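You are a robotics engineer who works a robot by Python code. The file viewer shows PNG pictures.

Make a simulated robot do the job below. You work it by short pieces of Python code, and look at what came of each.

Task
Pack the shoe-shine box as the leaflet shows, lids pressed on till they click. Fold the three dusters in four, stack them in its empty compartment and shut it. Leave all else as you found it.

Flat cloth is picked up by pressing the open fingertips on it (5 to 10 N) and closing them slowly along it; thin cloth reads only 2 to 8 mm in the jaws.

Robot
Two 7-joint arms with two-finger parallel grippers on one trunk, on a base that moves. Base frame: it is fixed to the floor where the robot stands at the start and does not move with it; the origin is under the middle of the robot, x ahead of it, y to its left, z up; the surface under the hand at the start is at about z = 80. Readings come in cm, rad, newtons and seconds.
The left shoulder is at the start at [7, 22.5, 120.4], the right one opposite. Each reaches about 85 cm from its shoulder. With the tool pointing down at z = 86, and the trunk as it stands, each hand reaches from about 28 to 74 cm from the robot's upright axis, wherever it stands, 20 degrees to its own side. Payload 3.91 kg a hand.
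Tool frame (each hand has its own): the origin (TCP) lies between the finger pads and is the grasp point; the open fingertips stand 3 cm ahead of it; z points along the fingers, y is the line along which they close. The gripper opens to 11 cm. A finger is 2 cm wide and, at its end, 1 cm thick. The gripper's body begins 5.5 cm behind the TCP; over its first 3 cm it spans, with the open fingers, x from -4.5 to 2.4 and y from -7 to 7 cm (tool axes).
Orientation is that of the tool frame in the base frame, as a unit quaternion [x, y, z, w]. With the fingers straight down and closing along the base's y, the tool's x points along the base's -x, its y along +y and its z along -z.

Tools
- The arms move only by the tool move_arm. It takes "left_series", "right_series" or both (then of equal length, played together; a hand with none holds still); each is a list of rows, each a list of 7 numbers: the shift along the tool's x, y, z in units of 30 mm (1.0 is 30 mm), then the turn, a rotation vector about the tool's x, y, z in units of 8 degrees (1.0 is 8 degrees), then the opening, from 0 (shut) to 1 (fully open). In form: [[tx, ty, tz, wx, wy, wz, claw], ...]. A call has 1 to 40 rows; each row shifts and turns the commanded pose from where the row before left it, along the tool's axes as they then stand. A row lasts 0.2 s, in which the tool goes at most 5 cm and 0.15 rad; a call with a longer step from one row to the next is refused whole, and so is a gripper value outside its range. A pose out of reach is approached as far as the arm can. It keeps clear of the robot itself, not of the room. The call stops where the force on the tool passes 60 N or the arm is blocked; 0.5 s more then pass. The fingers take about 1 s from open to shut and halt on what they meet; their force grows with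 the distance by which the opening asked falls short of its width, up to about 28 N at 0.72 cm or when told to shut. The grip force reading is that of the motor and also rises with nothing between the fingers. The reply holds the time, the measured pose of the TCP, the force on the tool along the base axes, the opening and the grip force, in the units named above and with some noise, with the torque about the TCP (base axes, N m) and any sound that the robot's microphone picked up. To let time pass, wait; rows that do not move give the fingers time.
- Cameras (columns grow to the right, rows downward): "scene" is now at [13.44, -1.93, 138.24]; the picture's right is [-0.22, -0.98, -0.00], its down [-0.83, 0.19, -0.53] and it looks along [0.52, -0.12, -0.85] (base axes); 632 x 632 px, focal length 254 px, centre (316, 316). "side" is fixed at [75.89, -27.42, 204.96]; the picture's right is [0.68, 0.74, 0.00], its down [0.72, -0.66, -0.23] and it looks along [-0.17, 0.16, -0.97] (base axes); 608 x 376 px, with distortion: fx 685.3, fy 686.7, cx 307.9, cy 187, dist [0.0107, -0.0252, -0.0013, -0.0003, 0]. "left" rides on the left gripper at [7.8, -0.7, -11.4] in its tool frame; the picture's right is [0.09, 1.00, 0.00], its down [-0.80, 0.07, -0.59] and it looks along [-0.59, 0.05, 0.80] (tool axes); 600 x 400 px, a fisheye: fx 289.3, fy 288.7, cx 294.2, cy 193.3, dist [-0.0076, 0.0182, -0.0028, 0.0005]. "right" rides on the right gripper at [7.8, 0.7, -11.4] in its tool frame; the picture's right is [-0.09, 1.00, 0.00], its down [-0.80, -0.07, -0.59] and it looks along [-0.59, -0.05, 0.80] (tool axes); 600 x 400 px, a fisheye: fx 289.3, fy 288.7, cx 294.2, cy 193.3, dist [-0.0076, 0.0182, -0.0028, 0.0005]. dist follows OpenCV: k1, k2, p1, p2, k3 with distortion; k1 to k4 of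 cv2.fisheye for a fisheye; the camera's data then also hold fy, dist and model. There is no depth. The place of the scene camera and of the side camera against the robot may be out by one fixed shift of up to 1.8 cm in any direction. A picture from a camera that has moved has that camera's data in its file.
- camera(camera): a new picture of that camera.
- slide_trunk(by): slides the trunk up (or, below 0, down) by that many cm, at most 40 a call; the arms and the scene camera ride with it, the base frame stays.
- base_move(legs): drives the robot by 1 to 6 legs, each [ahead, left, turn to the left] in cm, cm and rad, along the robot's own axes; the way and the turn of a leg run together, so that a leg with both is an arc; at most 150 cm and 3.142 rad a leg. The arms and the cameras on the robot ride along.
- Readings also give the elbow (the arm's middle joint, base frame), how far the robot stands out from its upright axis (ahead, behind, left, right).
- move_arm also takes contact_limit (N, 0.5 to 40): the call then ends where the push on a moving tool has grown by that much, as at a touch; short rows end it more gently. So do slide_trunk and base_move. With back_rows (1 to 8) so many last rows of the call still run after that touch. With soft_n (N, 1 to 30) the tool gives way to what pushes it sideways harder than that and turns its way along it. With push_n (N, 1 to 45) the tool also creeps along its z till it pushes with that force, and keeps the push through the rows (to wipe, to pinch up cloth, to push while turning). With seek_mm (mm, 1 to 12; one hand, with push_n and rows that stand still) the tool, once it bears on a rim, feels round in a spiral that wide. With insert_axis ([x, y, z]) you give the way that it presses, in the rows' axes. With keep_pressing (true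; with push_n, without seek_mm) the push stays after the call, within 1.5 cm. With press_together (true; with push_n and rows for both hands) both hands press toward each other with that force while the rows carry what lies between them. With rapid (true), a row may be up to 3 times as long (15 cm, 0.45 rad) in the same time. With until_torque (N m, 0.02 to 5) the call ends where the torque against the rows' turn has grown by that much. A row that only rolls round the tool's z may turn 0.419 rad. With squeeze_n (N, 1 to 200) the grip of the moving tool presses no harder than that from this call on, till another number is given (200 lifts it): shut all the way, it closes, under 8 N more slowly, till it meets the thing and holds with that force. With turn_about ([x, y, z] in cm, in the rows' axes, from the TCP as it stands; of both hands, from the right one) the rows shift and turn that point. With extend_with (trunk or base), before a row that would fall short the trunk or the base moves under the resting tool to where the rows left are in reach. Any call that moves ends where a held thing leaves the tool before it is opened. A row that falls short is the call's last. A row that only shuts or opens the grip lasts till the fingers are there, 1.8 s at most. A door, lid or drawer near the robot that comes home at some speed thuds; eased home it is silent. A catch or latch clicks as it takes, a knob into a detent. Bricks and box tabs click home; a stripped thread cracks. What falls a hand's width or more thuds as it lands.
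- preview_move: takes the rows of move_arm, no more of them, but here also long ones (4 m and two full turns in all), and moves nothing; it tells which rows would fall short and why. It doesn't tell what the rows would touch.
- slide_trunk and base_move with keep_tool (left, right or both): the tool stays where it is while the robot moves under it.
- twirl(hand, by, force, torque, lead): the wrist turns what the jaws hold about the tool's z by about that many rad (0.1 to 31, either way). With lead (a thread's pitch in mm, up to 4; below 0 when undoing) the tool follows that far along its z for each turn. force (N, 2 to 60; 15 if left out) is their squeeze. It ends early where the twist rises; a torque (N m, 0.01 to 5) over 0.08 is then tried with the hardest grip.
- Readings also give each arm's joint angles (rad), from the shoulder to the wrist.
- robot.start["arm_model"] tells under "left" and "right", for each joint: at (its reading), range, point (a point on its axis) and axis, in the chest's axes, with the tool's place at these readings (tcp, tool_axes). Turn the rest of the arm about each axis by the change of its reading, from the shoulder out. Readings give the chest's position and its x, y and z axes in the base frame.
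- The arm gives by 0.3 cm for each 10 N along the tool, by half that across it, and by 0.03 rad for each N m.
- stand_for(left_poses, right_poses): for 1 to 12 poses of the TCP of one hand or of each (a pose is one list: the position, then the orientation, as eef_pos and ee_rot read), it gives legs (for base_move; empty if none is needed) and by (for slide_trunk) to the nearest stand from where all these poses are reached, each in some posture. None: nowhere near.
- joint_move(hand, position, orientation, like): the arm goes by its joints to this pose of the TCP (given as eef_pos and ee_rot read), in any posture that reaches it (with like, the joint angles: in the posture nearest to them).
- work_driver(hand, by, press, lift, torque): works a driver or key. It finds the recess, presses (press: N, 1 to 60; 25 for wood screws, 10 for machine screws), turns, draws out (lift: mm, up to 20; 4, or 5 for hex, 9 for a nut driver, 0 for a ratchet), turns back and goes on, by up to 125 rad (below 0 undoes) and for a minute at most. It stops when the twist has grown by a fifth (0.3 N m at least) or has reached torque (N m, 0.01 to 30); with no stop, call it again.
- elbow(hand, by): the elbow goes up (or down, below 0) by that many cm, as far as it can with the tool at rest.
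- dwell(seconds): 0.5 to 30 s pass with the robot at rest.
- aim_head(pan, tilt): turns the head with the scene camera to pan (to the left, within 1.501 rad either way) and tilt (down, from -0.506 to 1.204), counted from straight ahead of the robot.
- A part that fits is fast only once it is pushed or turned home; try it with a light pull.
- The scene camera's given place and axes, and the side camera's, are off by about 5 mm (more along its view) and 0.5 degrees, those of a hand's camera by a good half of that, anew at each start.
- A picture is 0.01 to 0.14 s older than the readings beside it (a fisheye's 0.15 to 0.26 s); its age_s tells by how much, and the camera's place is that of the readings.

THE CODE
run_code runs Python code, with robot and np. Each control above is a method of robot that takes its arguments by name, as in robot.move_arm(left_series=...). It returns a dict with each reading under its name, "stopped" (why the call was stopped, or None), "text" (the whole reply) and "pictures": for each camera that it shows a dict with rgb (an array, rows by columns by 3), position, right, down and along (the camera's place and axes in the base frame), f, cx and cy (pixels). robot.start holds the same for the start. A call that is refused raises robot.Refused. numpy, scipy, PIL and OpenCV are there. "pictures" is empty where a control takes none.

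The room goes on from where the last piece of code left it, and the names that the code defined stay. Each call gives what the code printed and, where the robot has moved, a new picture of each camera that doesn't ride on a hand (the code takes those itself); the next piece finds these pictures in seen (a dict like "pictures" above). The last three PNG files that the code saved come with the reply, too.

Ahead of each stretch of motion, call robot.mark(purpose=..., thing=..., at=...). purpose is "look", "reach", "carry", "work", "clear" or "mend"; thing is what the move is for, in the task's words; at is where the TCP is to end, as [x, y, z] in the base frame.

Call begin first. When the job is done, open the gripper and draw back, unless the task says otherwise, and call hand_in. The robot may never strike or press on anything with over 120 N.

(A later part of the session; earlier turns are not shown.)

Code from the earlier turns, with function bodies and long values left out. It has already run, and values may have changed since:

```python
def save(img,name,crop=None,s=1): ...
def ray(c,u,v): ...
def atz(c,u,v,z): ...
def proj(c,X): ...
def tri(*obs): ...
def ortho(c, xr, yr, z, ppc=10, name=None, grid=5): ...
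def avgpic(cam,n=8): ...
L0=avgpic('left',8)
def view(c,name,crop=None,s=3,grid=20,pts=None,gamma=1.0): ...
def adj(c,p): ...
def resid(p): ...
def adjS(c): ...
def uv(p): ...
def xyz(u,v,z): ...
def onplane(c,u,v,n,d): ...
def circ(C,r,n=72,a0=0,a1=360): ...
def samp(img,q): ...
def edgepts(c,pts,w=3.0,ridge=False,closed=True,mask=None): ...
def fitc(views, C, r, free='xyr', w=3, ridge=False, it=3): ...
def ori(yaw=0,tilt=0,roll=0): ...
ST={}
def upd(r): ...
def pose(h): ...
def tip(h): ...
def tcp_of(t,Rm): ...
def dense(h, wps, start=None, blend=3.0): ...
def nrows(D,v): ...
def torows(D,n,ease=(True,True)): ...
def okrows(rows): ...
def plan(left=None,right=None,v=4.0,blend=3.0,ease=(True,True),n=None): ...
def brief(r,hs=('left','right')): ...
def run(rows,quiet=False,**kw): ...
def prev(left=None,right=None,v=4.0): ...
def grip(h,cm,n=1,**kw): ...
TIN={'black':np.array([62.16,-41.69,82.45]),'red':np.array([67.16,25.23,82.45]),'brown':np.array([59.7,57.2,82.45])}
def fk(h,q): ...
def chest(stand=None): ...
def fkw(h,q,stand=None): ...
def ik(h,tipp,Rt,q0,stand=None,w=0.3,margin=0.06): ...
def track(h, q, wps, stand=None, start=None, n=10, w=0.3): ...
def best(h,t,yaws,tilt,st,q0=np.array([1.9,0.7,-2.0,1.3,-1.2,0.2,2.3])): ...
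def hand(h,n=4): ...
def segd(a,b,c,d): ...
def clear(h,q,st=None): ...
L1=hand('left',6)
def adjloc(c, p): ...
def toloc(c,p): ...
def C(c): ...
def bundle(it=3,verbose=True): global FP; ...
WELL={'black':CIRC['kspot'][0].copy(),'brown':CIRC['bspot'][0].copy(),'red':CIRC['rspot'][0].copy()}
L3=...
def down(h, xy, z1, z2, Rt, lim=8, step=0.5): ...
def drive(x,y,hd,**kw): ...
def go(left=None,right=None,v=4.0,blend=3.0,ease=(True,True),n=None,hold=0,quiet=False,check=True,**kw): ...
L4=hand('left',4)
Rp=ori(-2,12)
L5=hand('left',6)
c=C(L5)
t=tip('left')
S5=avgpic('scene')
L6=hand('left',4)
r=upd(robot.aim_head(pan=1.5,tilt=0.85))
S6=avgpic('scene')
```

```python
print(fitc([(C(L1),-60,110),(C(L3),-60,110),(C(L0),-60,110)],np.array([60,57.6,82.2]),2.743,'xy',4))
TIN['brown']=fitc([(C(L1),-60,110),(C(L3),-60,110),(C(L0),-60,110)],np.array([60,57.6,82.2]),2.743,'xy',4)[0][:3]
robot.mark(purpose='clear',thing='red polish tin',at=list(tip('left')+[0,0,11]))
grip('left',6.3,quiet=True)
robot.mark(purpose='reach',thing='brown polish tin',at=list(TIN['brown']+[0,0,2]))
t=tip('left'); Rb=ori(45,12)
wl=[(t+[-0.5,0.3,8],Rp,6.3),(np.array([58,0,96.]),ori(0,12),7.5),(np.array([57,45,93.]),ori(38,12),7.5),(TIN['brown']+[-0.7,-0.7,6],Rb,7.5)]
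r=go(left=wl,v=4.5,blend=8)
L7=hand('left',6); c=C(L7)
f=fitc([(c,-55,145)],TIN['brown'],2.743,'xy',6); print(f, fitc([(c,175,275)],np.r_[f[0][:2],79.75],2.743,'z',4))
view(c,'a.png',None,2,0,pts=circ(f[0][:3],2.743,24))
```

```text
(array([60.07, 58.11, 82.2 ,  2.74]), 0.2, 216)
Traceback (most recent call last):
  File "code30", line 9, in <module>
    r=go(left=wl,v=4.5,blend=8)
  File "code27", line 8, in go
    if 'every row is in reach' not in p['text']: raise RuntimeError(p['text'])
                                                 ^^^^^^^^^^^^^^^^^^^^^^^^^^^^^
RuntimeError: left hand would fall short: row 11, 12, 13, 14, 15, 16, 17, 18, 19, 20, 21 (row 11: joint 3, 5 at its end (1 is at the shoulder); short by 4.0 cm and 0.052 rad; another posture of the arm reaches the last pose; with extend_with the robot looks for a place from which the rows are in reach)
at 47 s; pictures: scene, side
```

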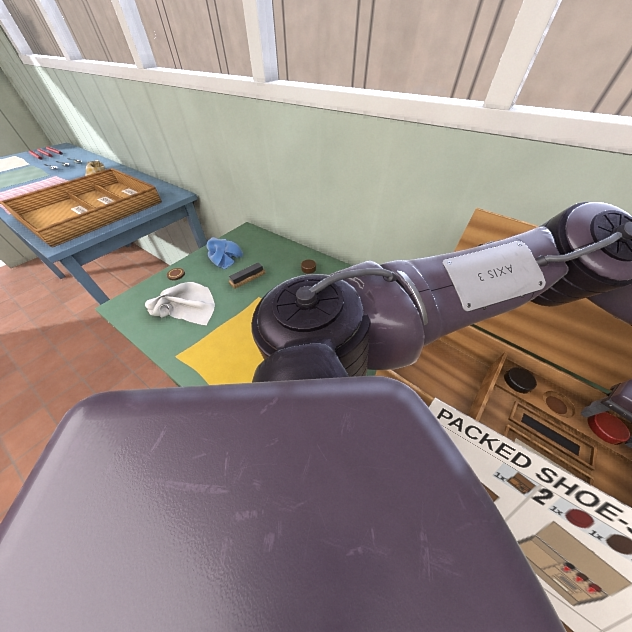

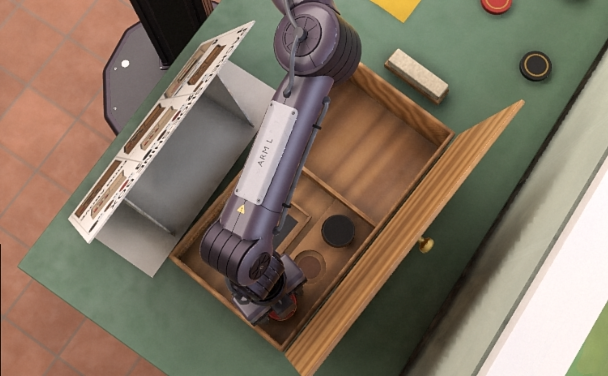

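```python
def pv(left=None,right=None,v=4.5,blend=8):
    rows=plan(left,right,v,blend); p=robot.preview_move(**{k:x[:40] for k,x in rows.items()}); print(len(next(iter(rows.values()))),p['text'][:230]); return 'every row is in reach' in p['text']
for tl in (12,18,24):
    wl=[(t+[-0.3,0.3,6],Rp,6.3),(xyz(62.5,-10,93),ori(5,tl),7.5),(xyz(63.5,10,92.5),ori(15,tl),7.5),(np.array([61,45,90.]),ori(38,12),7.5),(TIN['brown']+[-0.7,-0.7,6],Rb,7.5)]
    pv(left=wl)
    for q,e in track('left',np.array(ST['left_joint angles']),[(w[0],w[1]) for w in wl],n=4): print('  ',q,round(e,2),fkw('left',q)[2][3])
```

```text
23 left hand would fall short: row 11, 12, 13, 14, 15, 16, 17, 18, 19, 20, 21, 22, 23 (row 11: joint 3, 5 at its end (1 is at the shoulder); short by 2.9 cm and 0.017 rad; another posture of the arm reaches the last pose; with extend
   [ 1.79  0.33 -2.04  0.99 -1.29  0.19  2.86] 0.0 [ 48.79  -0.87 125.89]
   [ 2.05  1.21 -2.1   1.86 -1.41 -0.07  2.93] 0.0 [ 46.88  25.12 125.05]
   [ 0.89  1.89 -1.02  1.99 -1.3  -0.05  2.65] 0.0 [ 34.52  36.42 126.1 ]
   [ 0.9   2.1  -1.42  1.49 -0.99  0.2   2.42] 0.0 [ 29.45  37.67 128.96]
   [ 0.88  1.98 -1.63  1.04 -0.87  0.43  2.3 ] 0.0 [ 32.15  37.34 126.71]
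23 left hand would fall short: row 11, 12, 13, 14, 15, 16, 17, 18, 19, 20, 21, 22, 23 (row 11: joint 3, 5 at its end (1 is at the shoulder); short by 3.1 cm and 0.035 rad; another posture of the arm reaches the last pose; with extend
   [ 1.79  0.33 -2.04  0.99 -1.29  0.19  2.86] 0.0 [ 48.79  -0.87 125.89]
   [ 1.98  1.26 -2.02  1.94 -1.41 -0.21  2.94] 0.67 [ 46.44  26.15 123.86]
   [ 1.24  1.9  -1.31  2.07 -1.33 -0.21  2.66] 0.0 [ 33.12  37.51 123.4 ]
   [ 1.2   2.07 -1.51  1.45 -1.17  0.07  2.31] 0.0 [ 28.35  38.86 125.14]
   [ 1.17  1.97 -1.68  0.97 -1.06  0.29  2.13] 0.0 [ 31.23  38.17 124.06]
23 left hand would fall short: row 7, 12, 13, 14, 15, 16, 17, 18, 19, 20, 21, 22 (row 7: joint 5, 7 at its end (1 is at the shoulder); short by 3.2 cm and 0.035 rad; another posture of the arm reaches the last pose; with extend_with 
   [ 1.79  0.33 -2.04  0.99 -1.29  0.19  2.86] 0.0 [ 48.79  -0.87 125.89]
   [ 1.83  1.32 -1.87  2.01 -1.41 -0.36  2.94] 1.43 [ 45.89  27.24 122.21]
   [ 0.93  1.98 -1.13  2.17 -1.13 -0.28  2.72] 0.0 [ 32.15  37.21 127.27]
   [ 0.9   2.1  -1.42  1.49 -0.99  0.2   2.42] 0.0 [ 29.44  37.68 128.93]
   [ 0.89  1.98 -1.63  1.04 -0.87  0.43  2.3 ] 0.0 [ 32.14  37.35 126.69]
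at 47 s; pictures: scene, side
```

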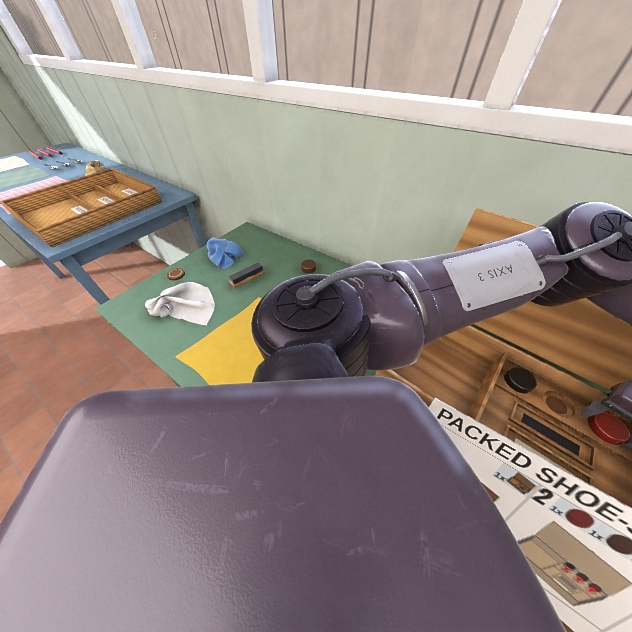

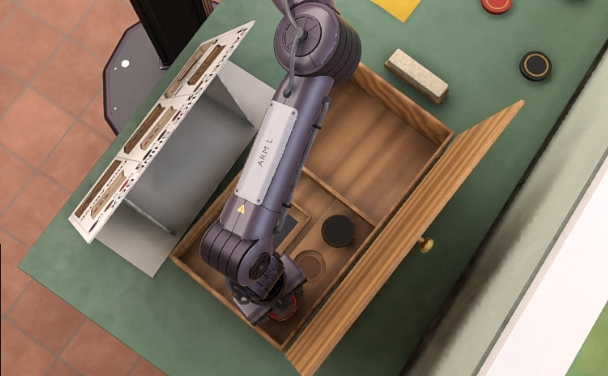

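```python
x0,y0,h0=ST['robot x, y, heading']
for z in (126,128.4,131):
    st=(x0,y0,np.degrees(h0),z); out=[]
    for name,tt,ys in [('rw',WELL['red']+[0,0,2],[-2]),('kw',WELL['black']+[0,0,2],[-2]),('bt',TIN['brown']-[0,0,1],[45]),('kl',np.array([67,40,80.2]),[25]),('light',np.array([54,20,81.]),[10])]:
        e,q=best('left',tt,ys,12,st); out.append('%s %.1f(%.2f)'%(name,e,q[3]))
    print(z,' '.join(out))
    wl=[(xyz(62,-10,94),ori(0,12),7.5),(xyz(62,0,93.5),ori(5,12),7.5),(xyz(63,10,93),ori(15,12),7.5),(np.array([61,45,90.]),ori(38,12),7.5),(TIN['brown']+[-0.7,-0.7,6],Rb,7.5)]
    q0=np.array(ST['left_joint angles'])
    for q,e in track('left',q0,[(w[0],w[1]) for w in wl],st,n=4): print('  ',q,round(e,2),fkw('left',q,st)[2][3])
```

```text
126 rw 0.0(0.78) kw 0.0(1.51) bt 0.0(0.81) kl 0.0(1.17) light 0.0(2.01)
   [ 1.92  1.21 -2.1   1.85 -1.28 -0.14  2.83] 0.0 [ 46.96  25.22 129.23]
   [ 1.97  1.56 -2.1   1.96 -1.36 -0.23  2.69] 0.0 [ 40.92  32.96 125.89]
   [ 1.86  1.83 -1.94  1.93 -1.41 -0.28  2.57] 0.0 [ 34.4   37.25 123.58]
   [ 1.8   2.06 -1.88  1.35 -1.27 -0.2   2.15] 0.0 [ 27.91  39.51 122.5 ]
   [ 1.8   1.95 -2.    0.82 -1.16  0.01  1.91] 0.0 [ 31.12  38.61 123.  ]
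128.4 rw 0.0(0.73) kw 0.0(1.47) bt 0.2(0.80) kl 0.0(1.13) light 0.0(1.96)
   [ 1.87  1.2  -2.13  1.83 -1.21 -0.16  2.82] 0.0 [ 47.25  24.8  131.14]
   [ 1.92  1.54 -2.14  1.94 -1.28 -0.26  2.68] 0.0 [ 41.2   32.7  128.26]
   [ 1.93  1.83 -2.07  1.91 -1.34 -0.31  2.54] 0.0 [ 34.48  37.15 125.36]
   [ 1.86  2.06 -1.98  1.32 -1.22 -0.21  2.14] 0.0 [ 28.14  39.33 124.01]
   [ 1.9   1.93 -2.15  0.78 -1.1   0.04  1.92] 0.0 [ 31.72  38.26 124.43]
131 rw 0.0(0.65) kw 0.0(1.42) bt 1.9(0.85) kl 0.0(1.08) light 0.0(1.90)
   [ 1.82  1.17 -2.16  1.8  -1.14 -0.19  2.82] 0.0 [ 47.62  24.19 133.21]
   [ 1.87  1.52 -2.18  1.91 -1.18 -0.27  2.66] 0.0 [ 41.69  32.24 130.86]
   [ 1.87  1.81 -2.12  1.88 -1.23 -0.32  2.53] 0.0 [ 34.96  36.95 128.36]
   [ 1.82  2.03 -2.07  1.3  -1.11 -0.15  2.16] 0.0 [ 28.93  39.21 127.15]
   [ 1.91  1.89 -2.34  0.76 -0.98  0.16  2.01] 0.01 [ 32.83  37.8  127.02]
at 47 s; pictures: none, as the robot has not moved
```

```python
robot.mark(purpose='clear',thing='red polish tin',at=list(pose('left')[0]+[0,0,7.5]))
r=upd(robot.slide_trunk(by=7.5)); brief(r); print(r['chest position'])
L8=hand('left',6)
wl=[(xyz(62,-10,93.5),ori(0,12),7.5),(xyz(63,10,92.5),ori(15,12),7.5),(np.array([61,45,90.]),ori(38,12),7.5),(TIN['brown']+[-0.7,-0.7,6],Rb,7.5)]
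pv(left=wl)
view(C(L8),'a.png',None,2,0)
```

```text
left tip [ 67.93 -26.86  93.99] z [ 0.21 -0.01 -0.98] F [-1.6, -2.4, 1.3] M [0.47, -0.13, -0.09] w 6.36 g 0.1 elb [48.9, -1.6, 130.7]
right tip [ 13.23 -70.34 116.46] z [ 0.26 -0.19 -0.95] F [0.8, 0.2, -0.2] M [-0.06, 0.04, 0.03] w 7.85 g 0.0 elb [-19.4, -51.1, 137.1]
t 48.0 stopped None []
[2.45, -4.12, 127.9]
21 every row is in reach
at 48 s; pictures: scene, side, a.png
```

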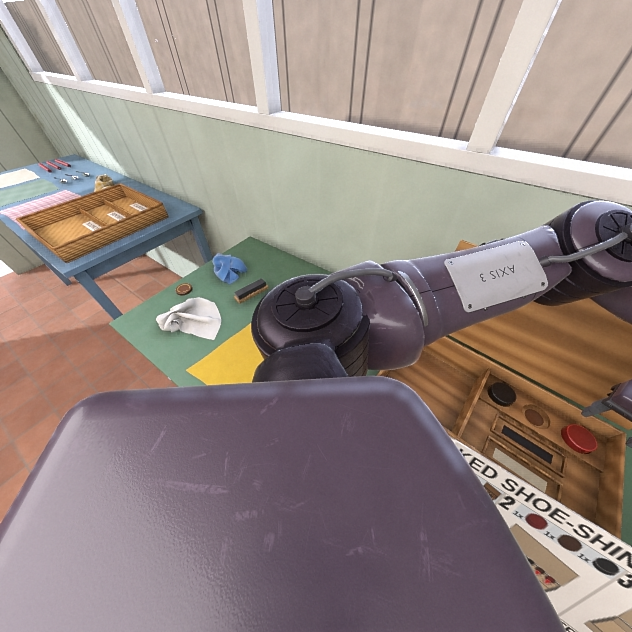

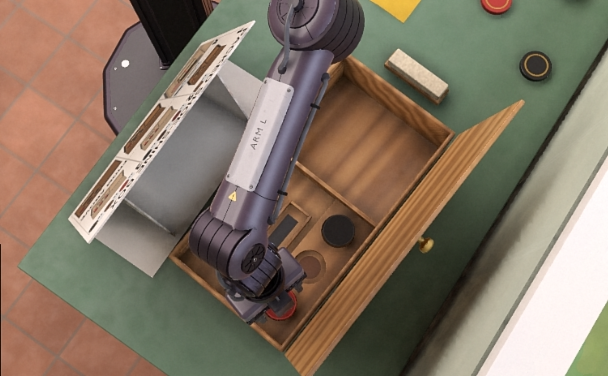

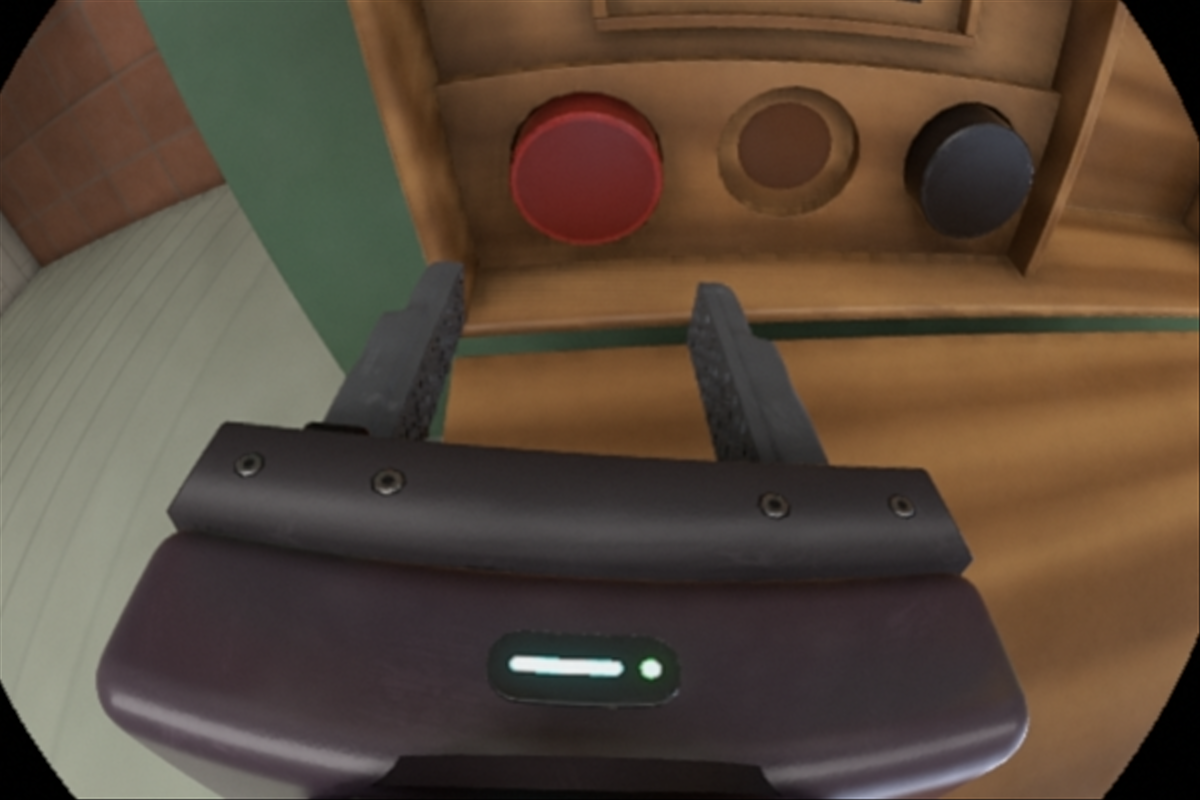

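```python
ok=pv(left=wl+[(TIN['brown']-[0,0,1],Rb)])
if not ok:
    Rb=ori(45,17); wl[-1]=(wl[-1][0],Rb,7.5); ok=pv(left=wl+[(TIN['brown']-[0,0,1],Rb)])
if ok:
    robot.mark(purpose='reach',thing='brown polish tin',at=list(TIN['brown']+[0,0,2]))
    r=go(left=wl,v=4.5,blend=8); print(r['left_joint angles'])
    L7=hand('left',6); c=C(L7)
    f=fitc([(c,-55,145)],TIN['brown'],2.743,'xy',6); print(f, fitc([(c,175,275)],np.r_[f[0][:2],79.75],2.743,'z',4))
    view(c,'a.png',None,2,0,pts=circ(f[0][:3],2.743,24))
```

```text
23 every row is in reach
left tip [59.15 57.46 88.29] z [ 0.15  0.15 -0.98] F [-2.0, -1.0, 0.5] M [0.25, -0.05, -0.07] w 7.34 g 0.1 elb [31.5, 38.3, 126.2]
t 53.3 stopped None ["left joints allow a turn about the tool's z of: [6.283, -2.094]"]
[1.658, 1.934, -2.084, 0.866, -1.014, 0.159, 2.037]
(array([59.88, 57.85, 82.2 ,  2.74]), 0.58, 72) (array([59.88, 57.85, 79.96,  2.74]), 0.2, 72)
at 53 s; pictures: scene, side, a.png
```

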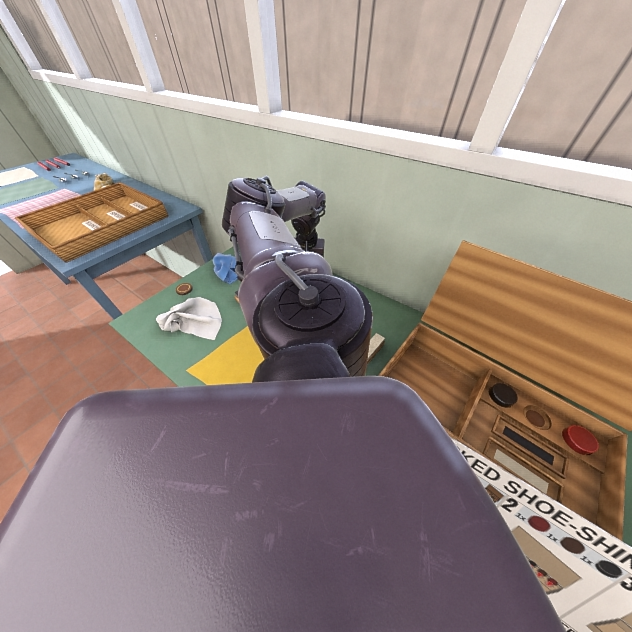

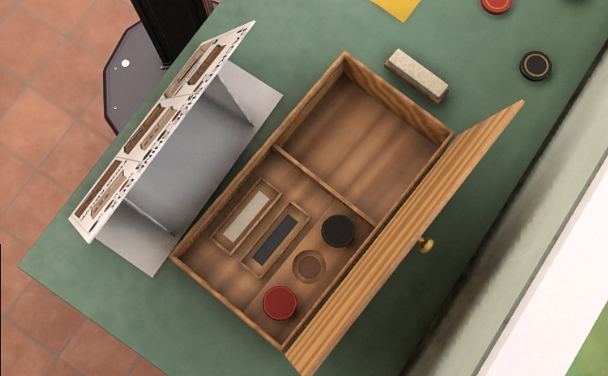

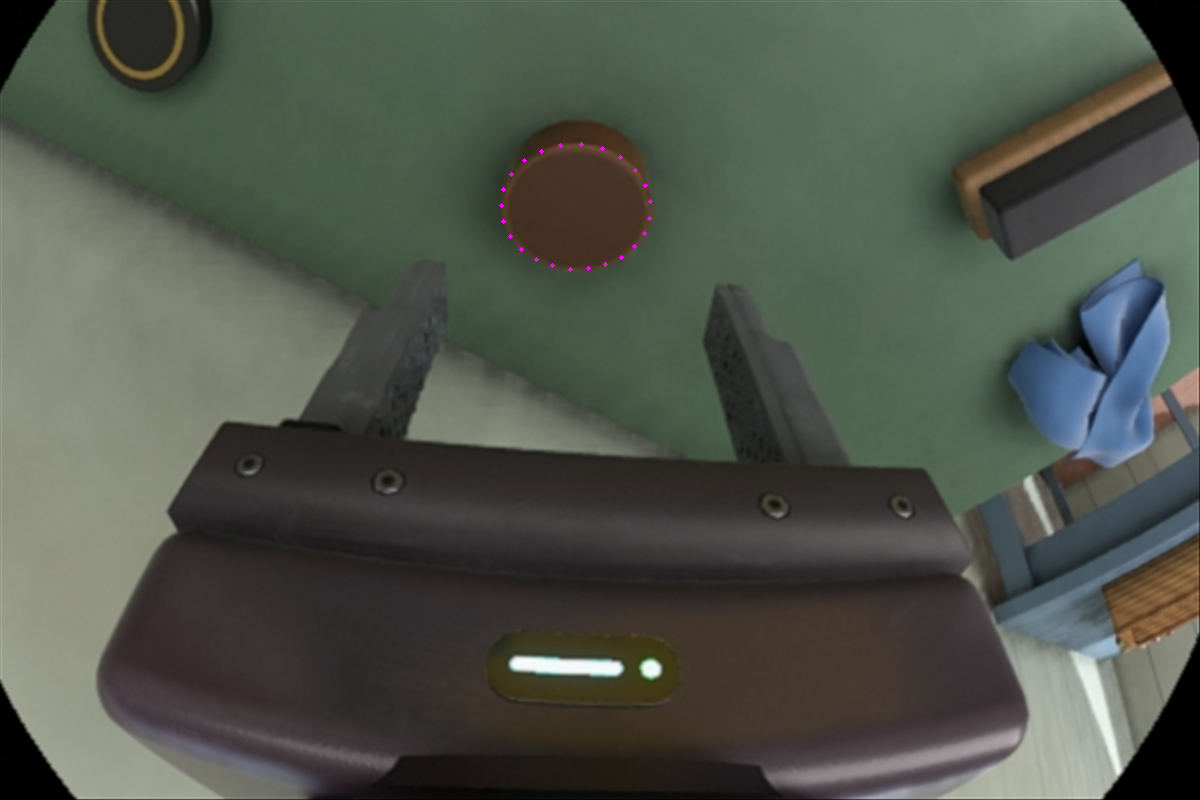

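```python
tb=np.array([59.9,57.87,81.3])
r=go(left=[(tb+[-0.2,-0.2,3],Rb,7.2),(tb,Rb,7.2)],v=2.2,quiet=True)
r=grip('left',4.4,2)
if r['left_gripper_width']>5:
    robot.mark(purpose='carry',thing='brown polish tin to its well',at=list(WELL['brown']+[0,0,4.4]))
    Wb=np.array([66.52,-18.82,85.25])
    wl=[(tb+[-0.5,-1,8],Rb),(xyz(63,14,94),ori(15,12)),(xyz(61.5,-10,94),ori(0,12)),(Wb+[0,0,8.5],Rp),(Wb+[0.1,0,5],Rp)]
    r=go(left=wl,v=4.5,blend=6); print(r['left_joint angles'])
    L9=hand('left',6); c=C(L9); t=tip('left')
    view(c,'a.png',(120,20,470,260),4,10,pts=np.r_[circ(Wb+[0,0,0.8],2.96,36)])
    print('spot',fitc([(c,135,225)],Wb,1.98,'xy',4))
    print('well',fitc([(c,100,260)],Wb+[0,0,0.8],2.96,'xy',4))
    print('tin top',fitc([(c,-70,70)],t+[-0.1,0,0.9],2.743,'xy',4))
    print('tin bottom',fitc([(c,140,220)],t+[-0.1,0,-1.55],2.743,'xy',4))
```

```text
left tip [59.75 57.88 81.24] z [ 0.14  0.15 -0.98] F [0.2, -1.6, 0.9] M [0.21, 0.25, 0.04] w 5.36 g 25.0 elb [38.2, 34.9, 126.6]
t 56.0 stopped None ["left joints allow a turn about the tool's z of: [5.934, -0.175]"]
left tip [ 66.78 -18.75  90.47] z [ 0.21 -0.01 -0.98] F [-2.5, 0.4, 1.9] M [0.13, -0.22, -0.05] w 5.36 g 24.9 elb [51.2, 8.4, 125.4]
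t 61.5 stopped None ["left joints allow a turn about the tool's z of: [6.109, -0.349]"]
[1.504, 0.658, -1.726, 1.269, -1.29, -0.195, 2.798]
spot (array([ 66.46, -18.76,  85.25,   1.98]), 0.19, 72)
well (array([ 66.47, -18.76,  86.05,   2.96]), 0.19, 72)
tin top (array([ 67.19, -18.8 ,  91.37,   2.74]), 0.25, 66)
tin bottom (array([ 66.64, -18.71,  88.92,   2.74]), 0.65, 13)
at 62 s; pictures: scene, side, a.png
```

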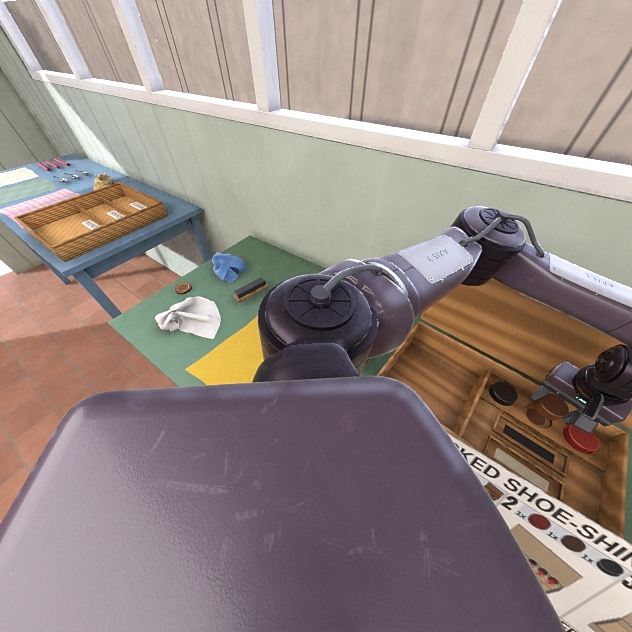

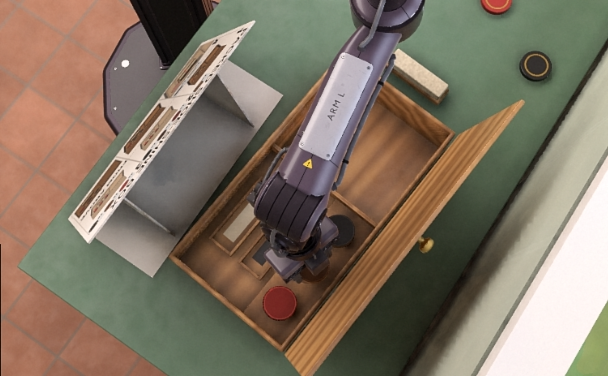

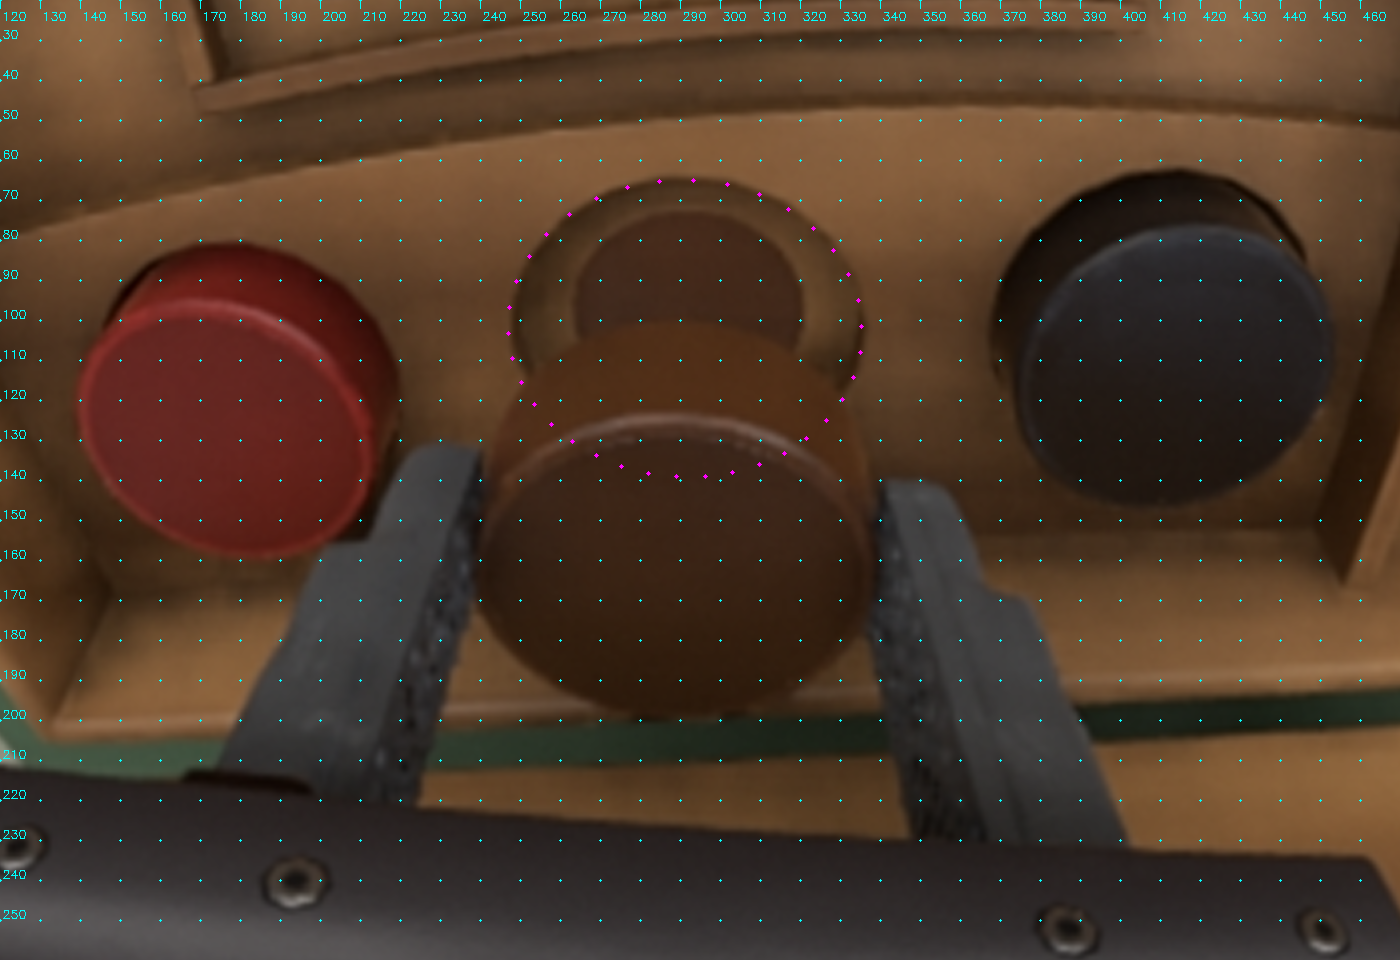

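```python
f1=fitc([(c,-70,70)],t+[0.4,0,0.95],2.743,'xy',2); f2=fitc([(c,140,220)],t+[0.3,0,-1.5],2.743,'xy',3)
print(f1,f2,t)
off=(f1[0][:2]+f2[0][:2])/2-t[:2]; print(off)
view(c,'a.png',(220,60,360,220),7,0,pts=np.r_[circ(f1[0][:3],2.743,36),circ(f2[0][:3],2.743,36)])
if np.linalg.norm(f1[0][:2]-f2[0][:2])<0.25:
    r=down('left',np.array([66.46,-18.76])-off,88.1,86.5,Rp)
    L10=hand('left',4); view(C(L10),'b.png',(120,20,470,260),3,0)
```

```text
(array([ 67.12, -18.8 ,  91.42,   2.74]), 0.16, 57) (array([ 67.15, -18.79,  88.97,   2.74]), 0.29, 69) [ 66.78 -18.75  90.47]
[ 0.36 -0.05]
over [ 66.1  -18.75  88.18] err [ 0.   -0.04]
left tip [ 66.11 -18.74  87.38] z [ 0.21 -0.01 -0.98] F [-1.1, -2.8, 0.3] M [0.57, -0.14, 0.01] w 5.36 g 24.6 elb [51.1, 8.2, 123.9]
t 64.0 stopped stopped in row 5 (left hand): the force on the tool changed by as much as was asked; the commanded pose now lies on the row's line, as far along as the tool got ["left joints allow a turn about the tool's z of: [6.109, -0.349]", "stopped in row 5 (left hand): the force on the tool changed by as much as was asked; the commanded pose now lies on the row's line, as far along as the tool got"]
at 64 s; pictures: scene, side, a.png, b.png
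```

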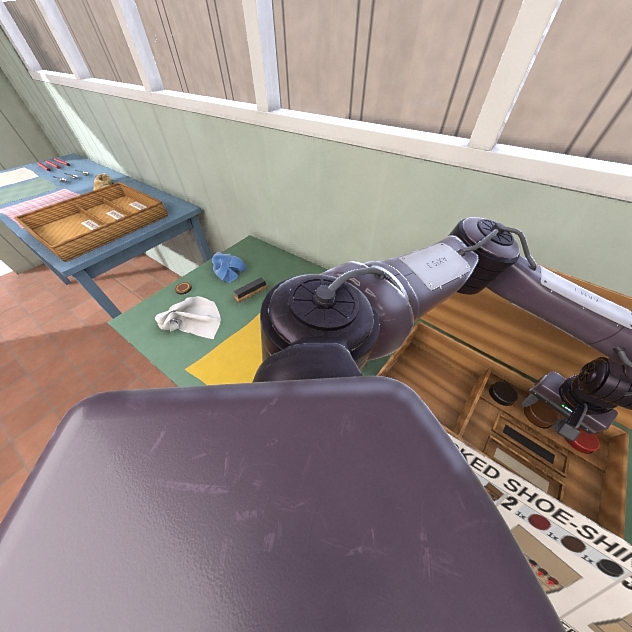

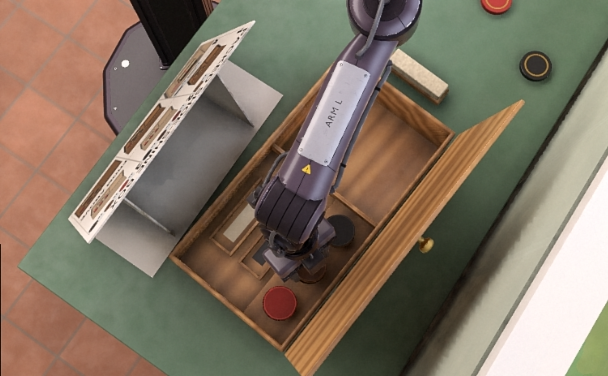

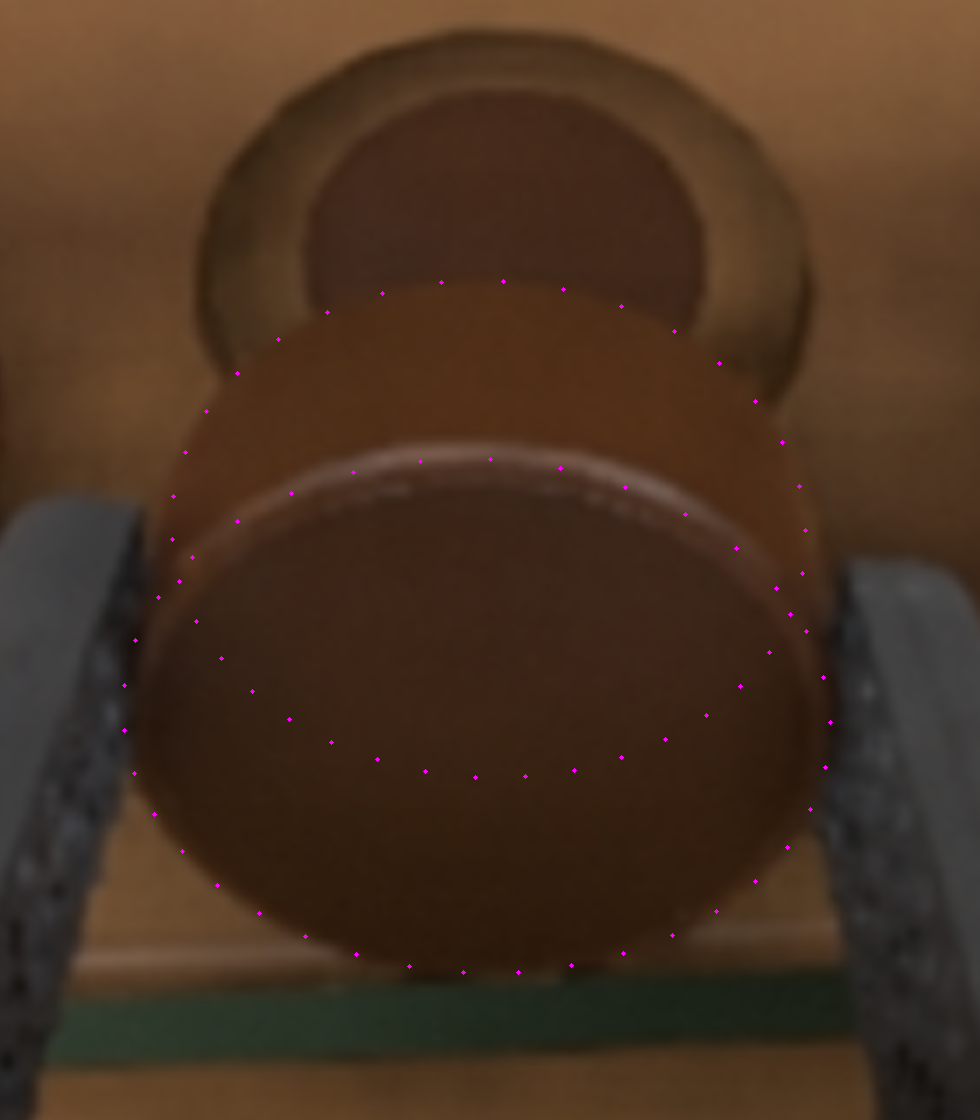

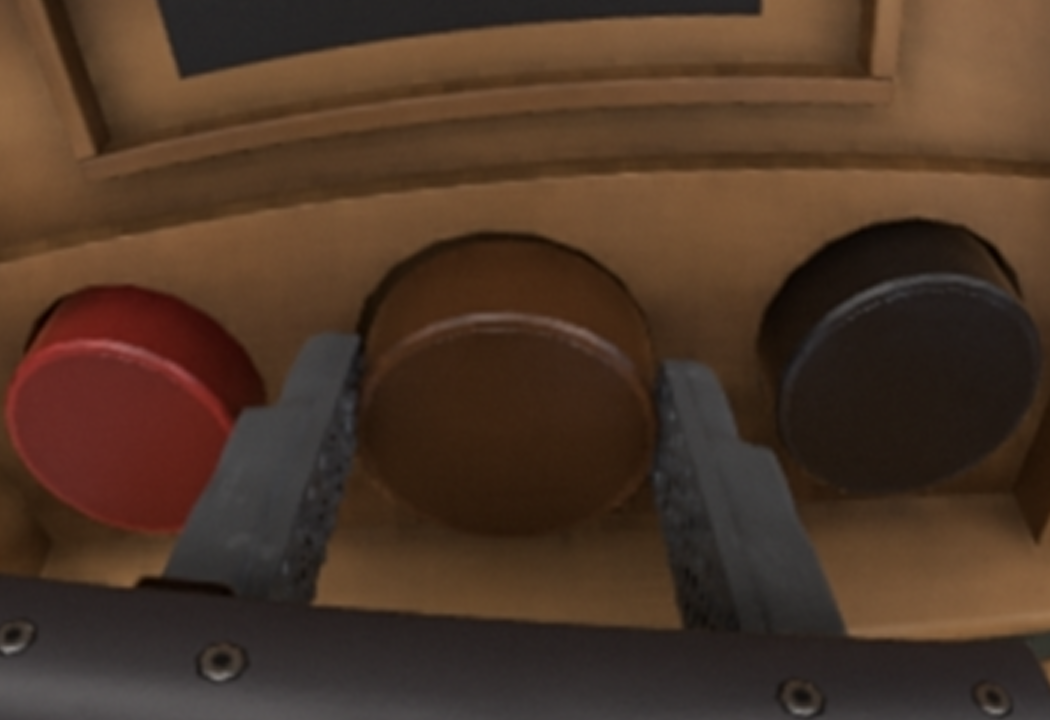

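```python
c=C(L10); t=tip('left')
view(c,'a.png',(220,80,360,220),8,10,gamma=0.6)
print('top',fitc([(c,-70,70)],t+[0.36,0,0.95],2.743,'xy',2),t)
print('rim',fitc([(c,125,235)],np.array([66.46,-18.76,86.05]),2.96,'xy',1.5,it=1))
print('bottom',fitc([(c,125,235)],t+[0.36,0,-1.5],2.743,'xy',1.5,it=1))
for n in ('red','black'):
    print(n,fitc([(c,-70,70)],WELL[n]+[0.1,0.2,2.45],2.743,'xy',3),fitc([(C(L9),-70,70)],WELL[n]+[0.1,0.2,2.45],2.743,'xy',3),fitc([(C(L8),-70,70)],WELL[n]+[0.1,0.2,2.45],2.743,'xy',3))
```

```text
top (array([ 66.43, -18.72,  88.33,   2.74]), 0.49, 62) [ 66.11 -18.74  87.38]
rim (array([ 66.42, -18.89,  86.05,   2.96]), 0.13, 45)
bottom (array([ 66.47, -18.79,  85.88,   2.74]), 0.28, 42)
red (array([ 67.59, -26.92,  87.69,   2.74]), 0.32, 51) (array([ 67.71, -26.68,  87.69,   2.74]), 0.11, 69) (array([ 67.64, -26.84,  87.69,   2.74]), 0.19, 72)
black (array([ 65.17, -11.07,  87.69,   2.74]), 0.42, 60) (array([ 65.32, -10.98,  87.69,   2.74]), 0.2, 72) (array([ 65.3 , -11.27,  87.69,   2.74]), 0.29, 71)
at 64 s; pictures: a.png
```

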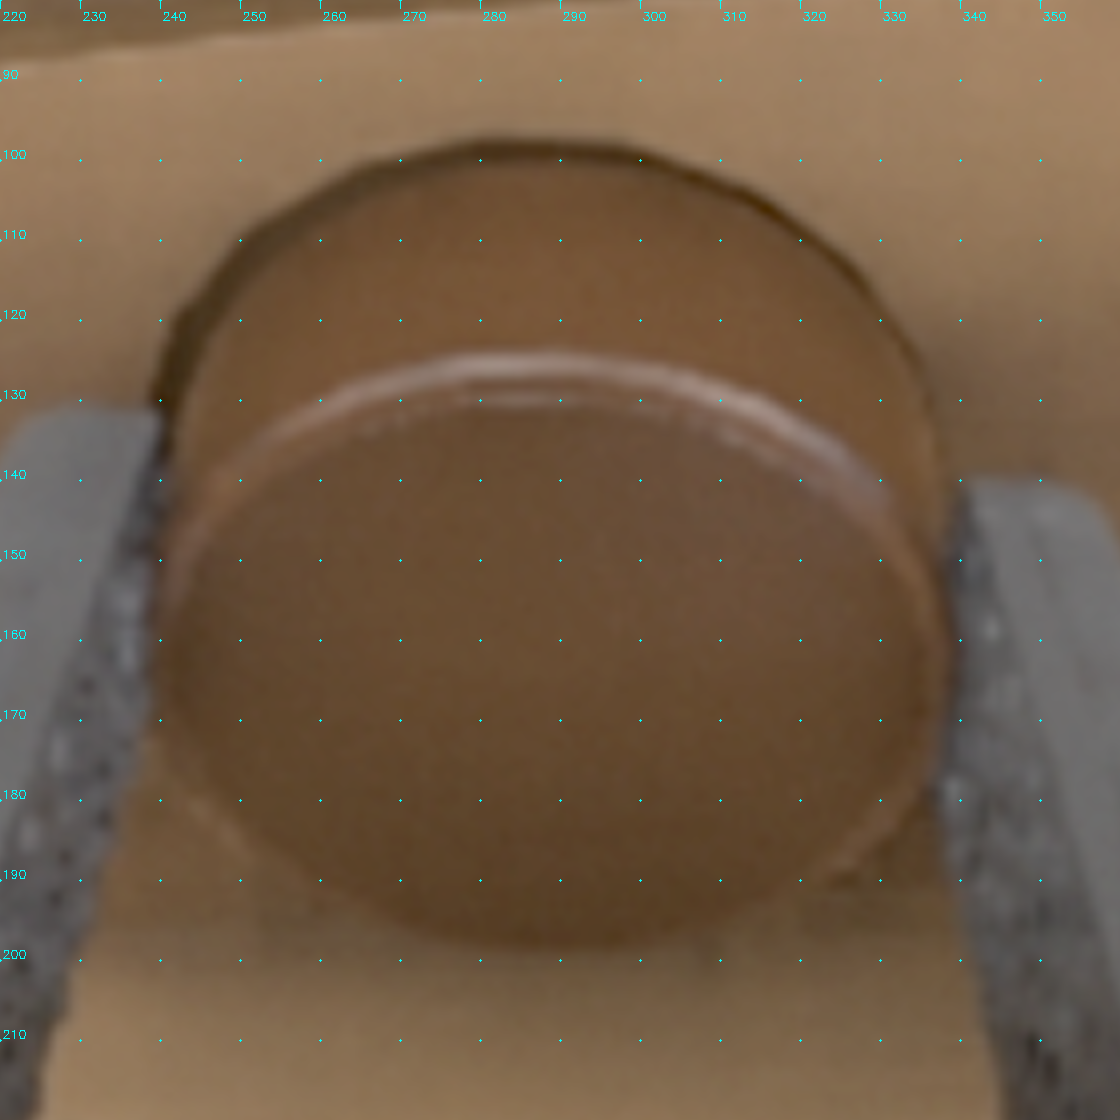

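```python
t=tip('left'); xy=t[:2]+[-0.03,-0.18]
r=go(left=[(np.r_[xy,t[2]+0.1],Rp),(np.r_[xy,86.5],Rp)],v=0.4,blend=0.02,contact_limit=8)
L10=hand('left',4); view(C(L10),'b.png',(120,20,470,260),3,0)
```

```text
left tip [ 66.1  -18.87  86.67] z [ 0.21 -0.   -0.98] F [-0.9, 1.4, 1.5] M [-0.09, -0.16, 0.0] w 5.36 g 26.1 elb [51.0, 7.6, 123.5]
t 65.0 stopped None ["left joints allow a turn about the tool's z of: [6.109, -0.349]"]
at 65 s; pictures: scene, side, b.png
```

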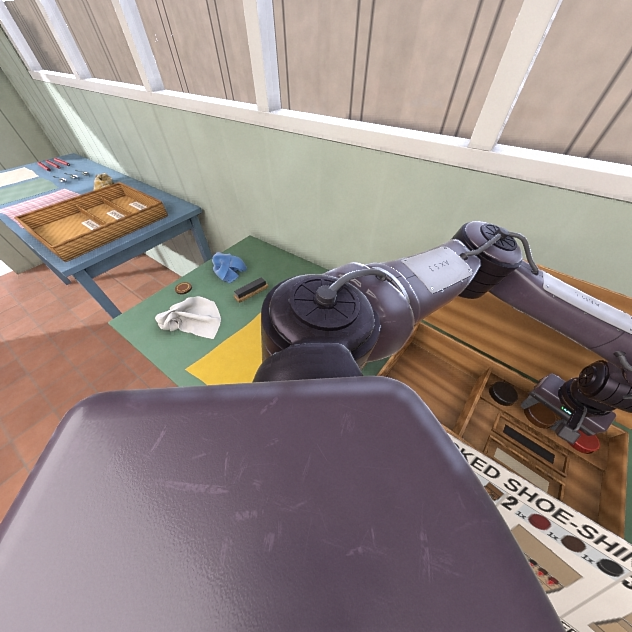

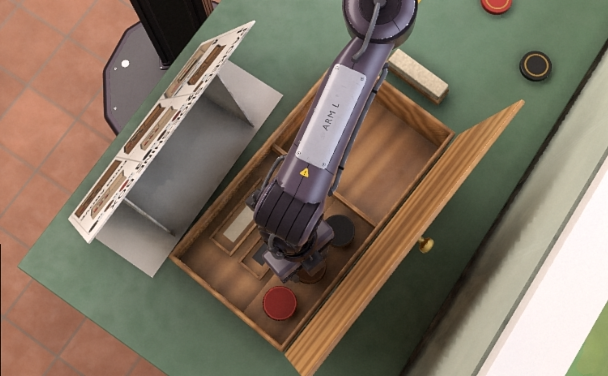

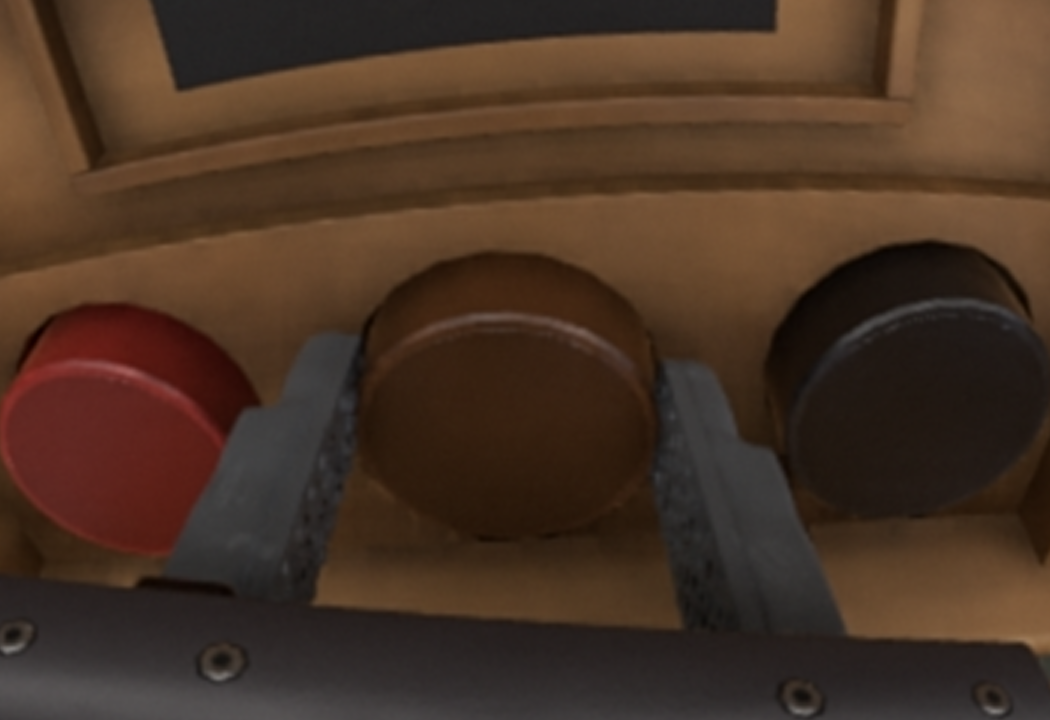

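```python
robot.mark(purpose='clear',thing='brown polish tin',at=list(pose('left')[0]+[0,0,7]))
grip('left',6.3,quiet=True)
LID={'red':np.array([52.06,44.45,81.05]),'black':np.array([66.96,39.96,81.05])}
robot.mark(purpose='reach',thing='red lid',at=list(LID['red']+[0,0,2]))
t=tip('left'); Rk=ori(35,10)
wl=[(t+[-0.3,0.3,7],Rp,6.3),(xyz(62,-10,93.5),ori(0,12),7.8),(xyz(63,10,92.5),ori(15,12),7.8),(LID['red']+[1.5,-2,9],ori(33,10),7.8),(LID['red']+[-0.3,-0.2,5],Rk,7.8)]
r=go(left=wl,v=4.5,blend=5); print(r['left_joint angles'])
L11=hand('left',6); c=C(L11)
f=fitc([(c,0,360)],LID['red'],2.142,'xyz',5,True); print(f); print(fitc([(c,0,360)],LID['red'],2.142,'xy',5,True))
f1=fitc([(c,-55,125)],f[0][:3],3.0,'r',4); print(f1)
print(fitc([(c,170,260)],np.r_[f[0][:2],79.75],f1[0][3],'z',4))
view(c,'a.png',(220,30,370,180),7,10,pts=circ(f[0][:3],f1[0][3],24))
```

```text
left tip [51.72 44.25 85.94] z [ 0.14  0.1  -0.98] F [-1.3, 0.2, 0.2] M [0.1, -0.17, -0.03] w 7.89 g 0.0 elb [22.1, 40.1, 128.4]
t 70.8 stopped None ["left joints allow a turn about the tool's z of: [6.283, -1.047]"]
[1.47, 2.255, -1.979, 1.637, -0.937, -0.072, 2.206]
(array([51.94, 44.43, 80.93,  2.14]), 0.3, 72)
(array([51.88, 44.39, 81.05,  2.14]), 0.32, 72)
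(array([51.94, 44.43, 80.93,  2.92]), 0.3, 72)
(array([51.94, 44.43, 79.72,  2.92]), 0.2, 72)
at 71 s; pictures: scene, side, a.png
```

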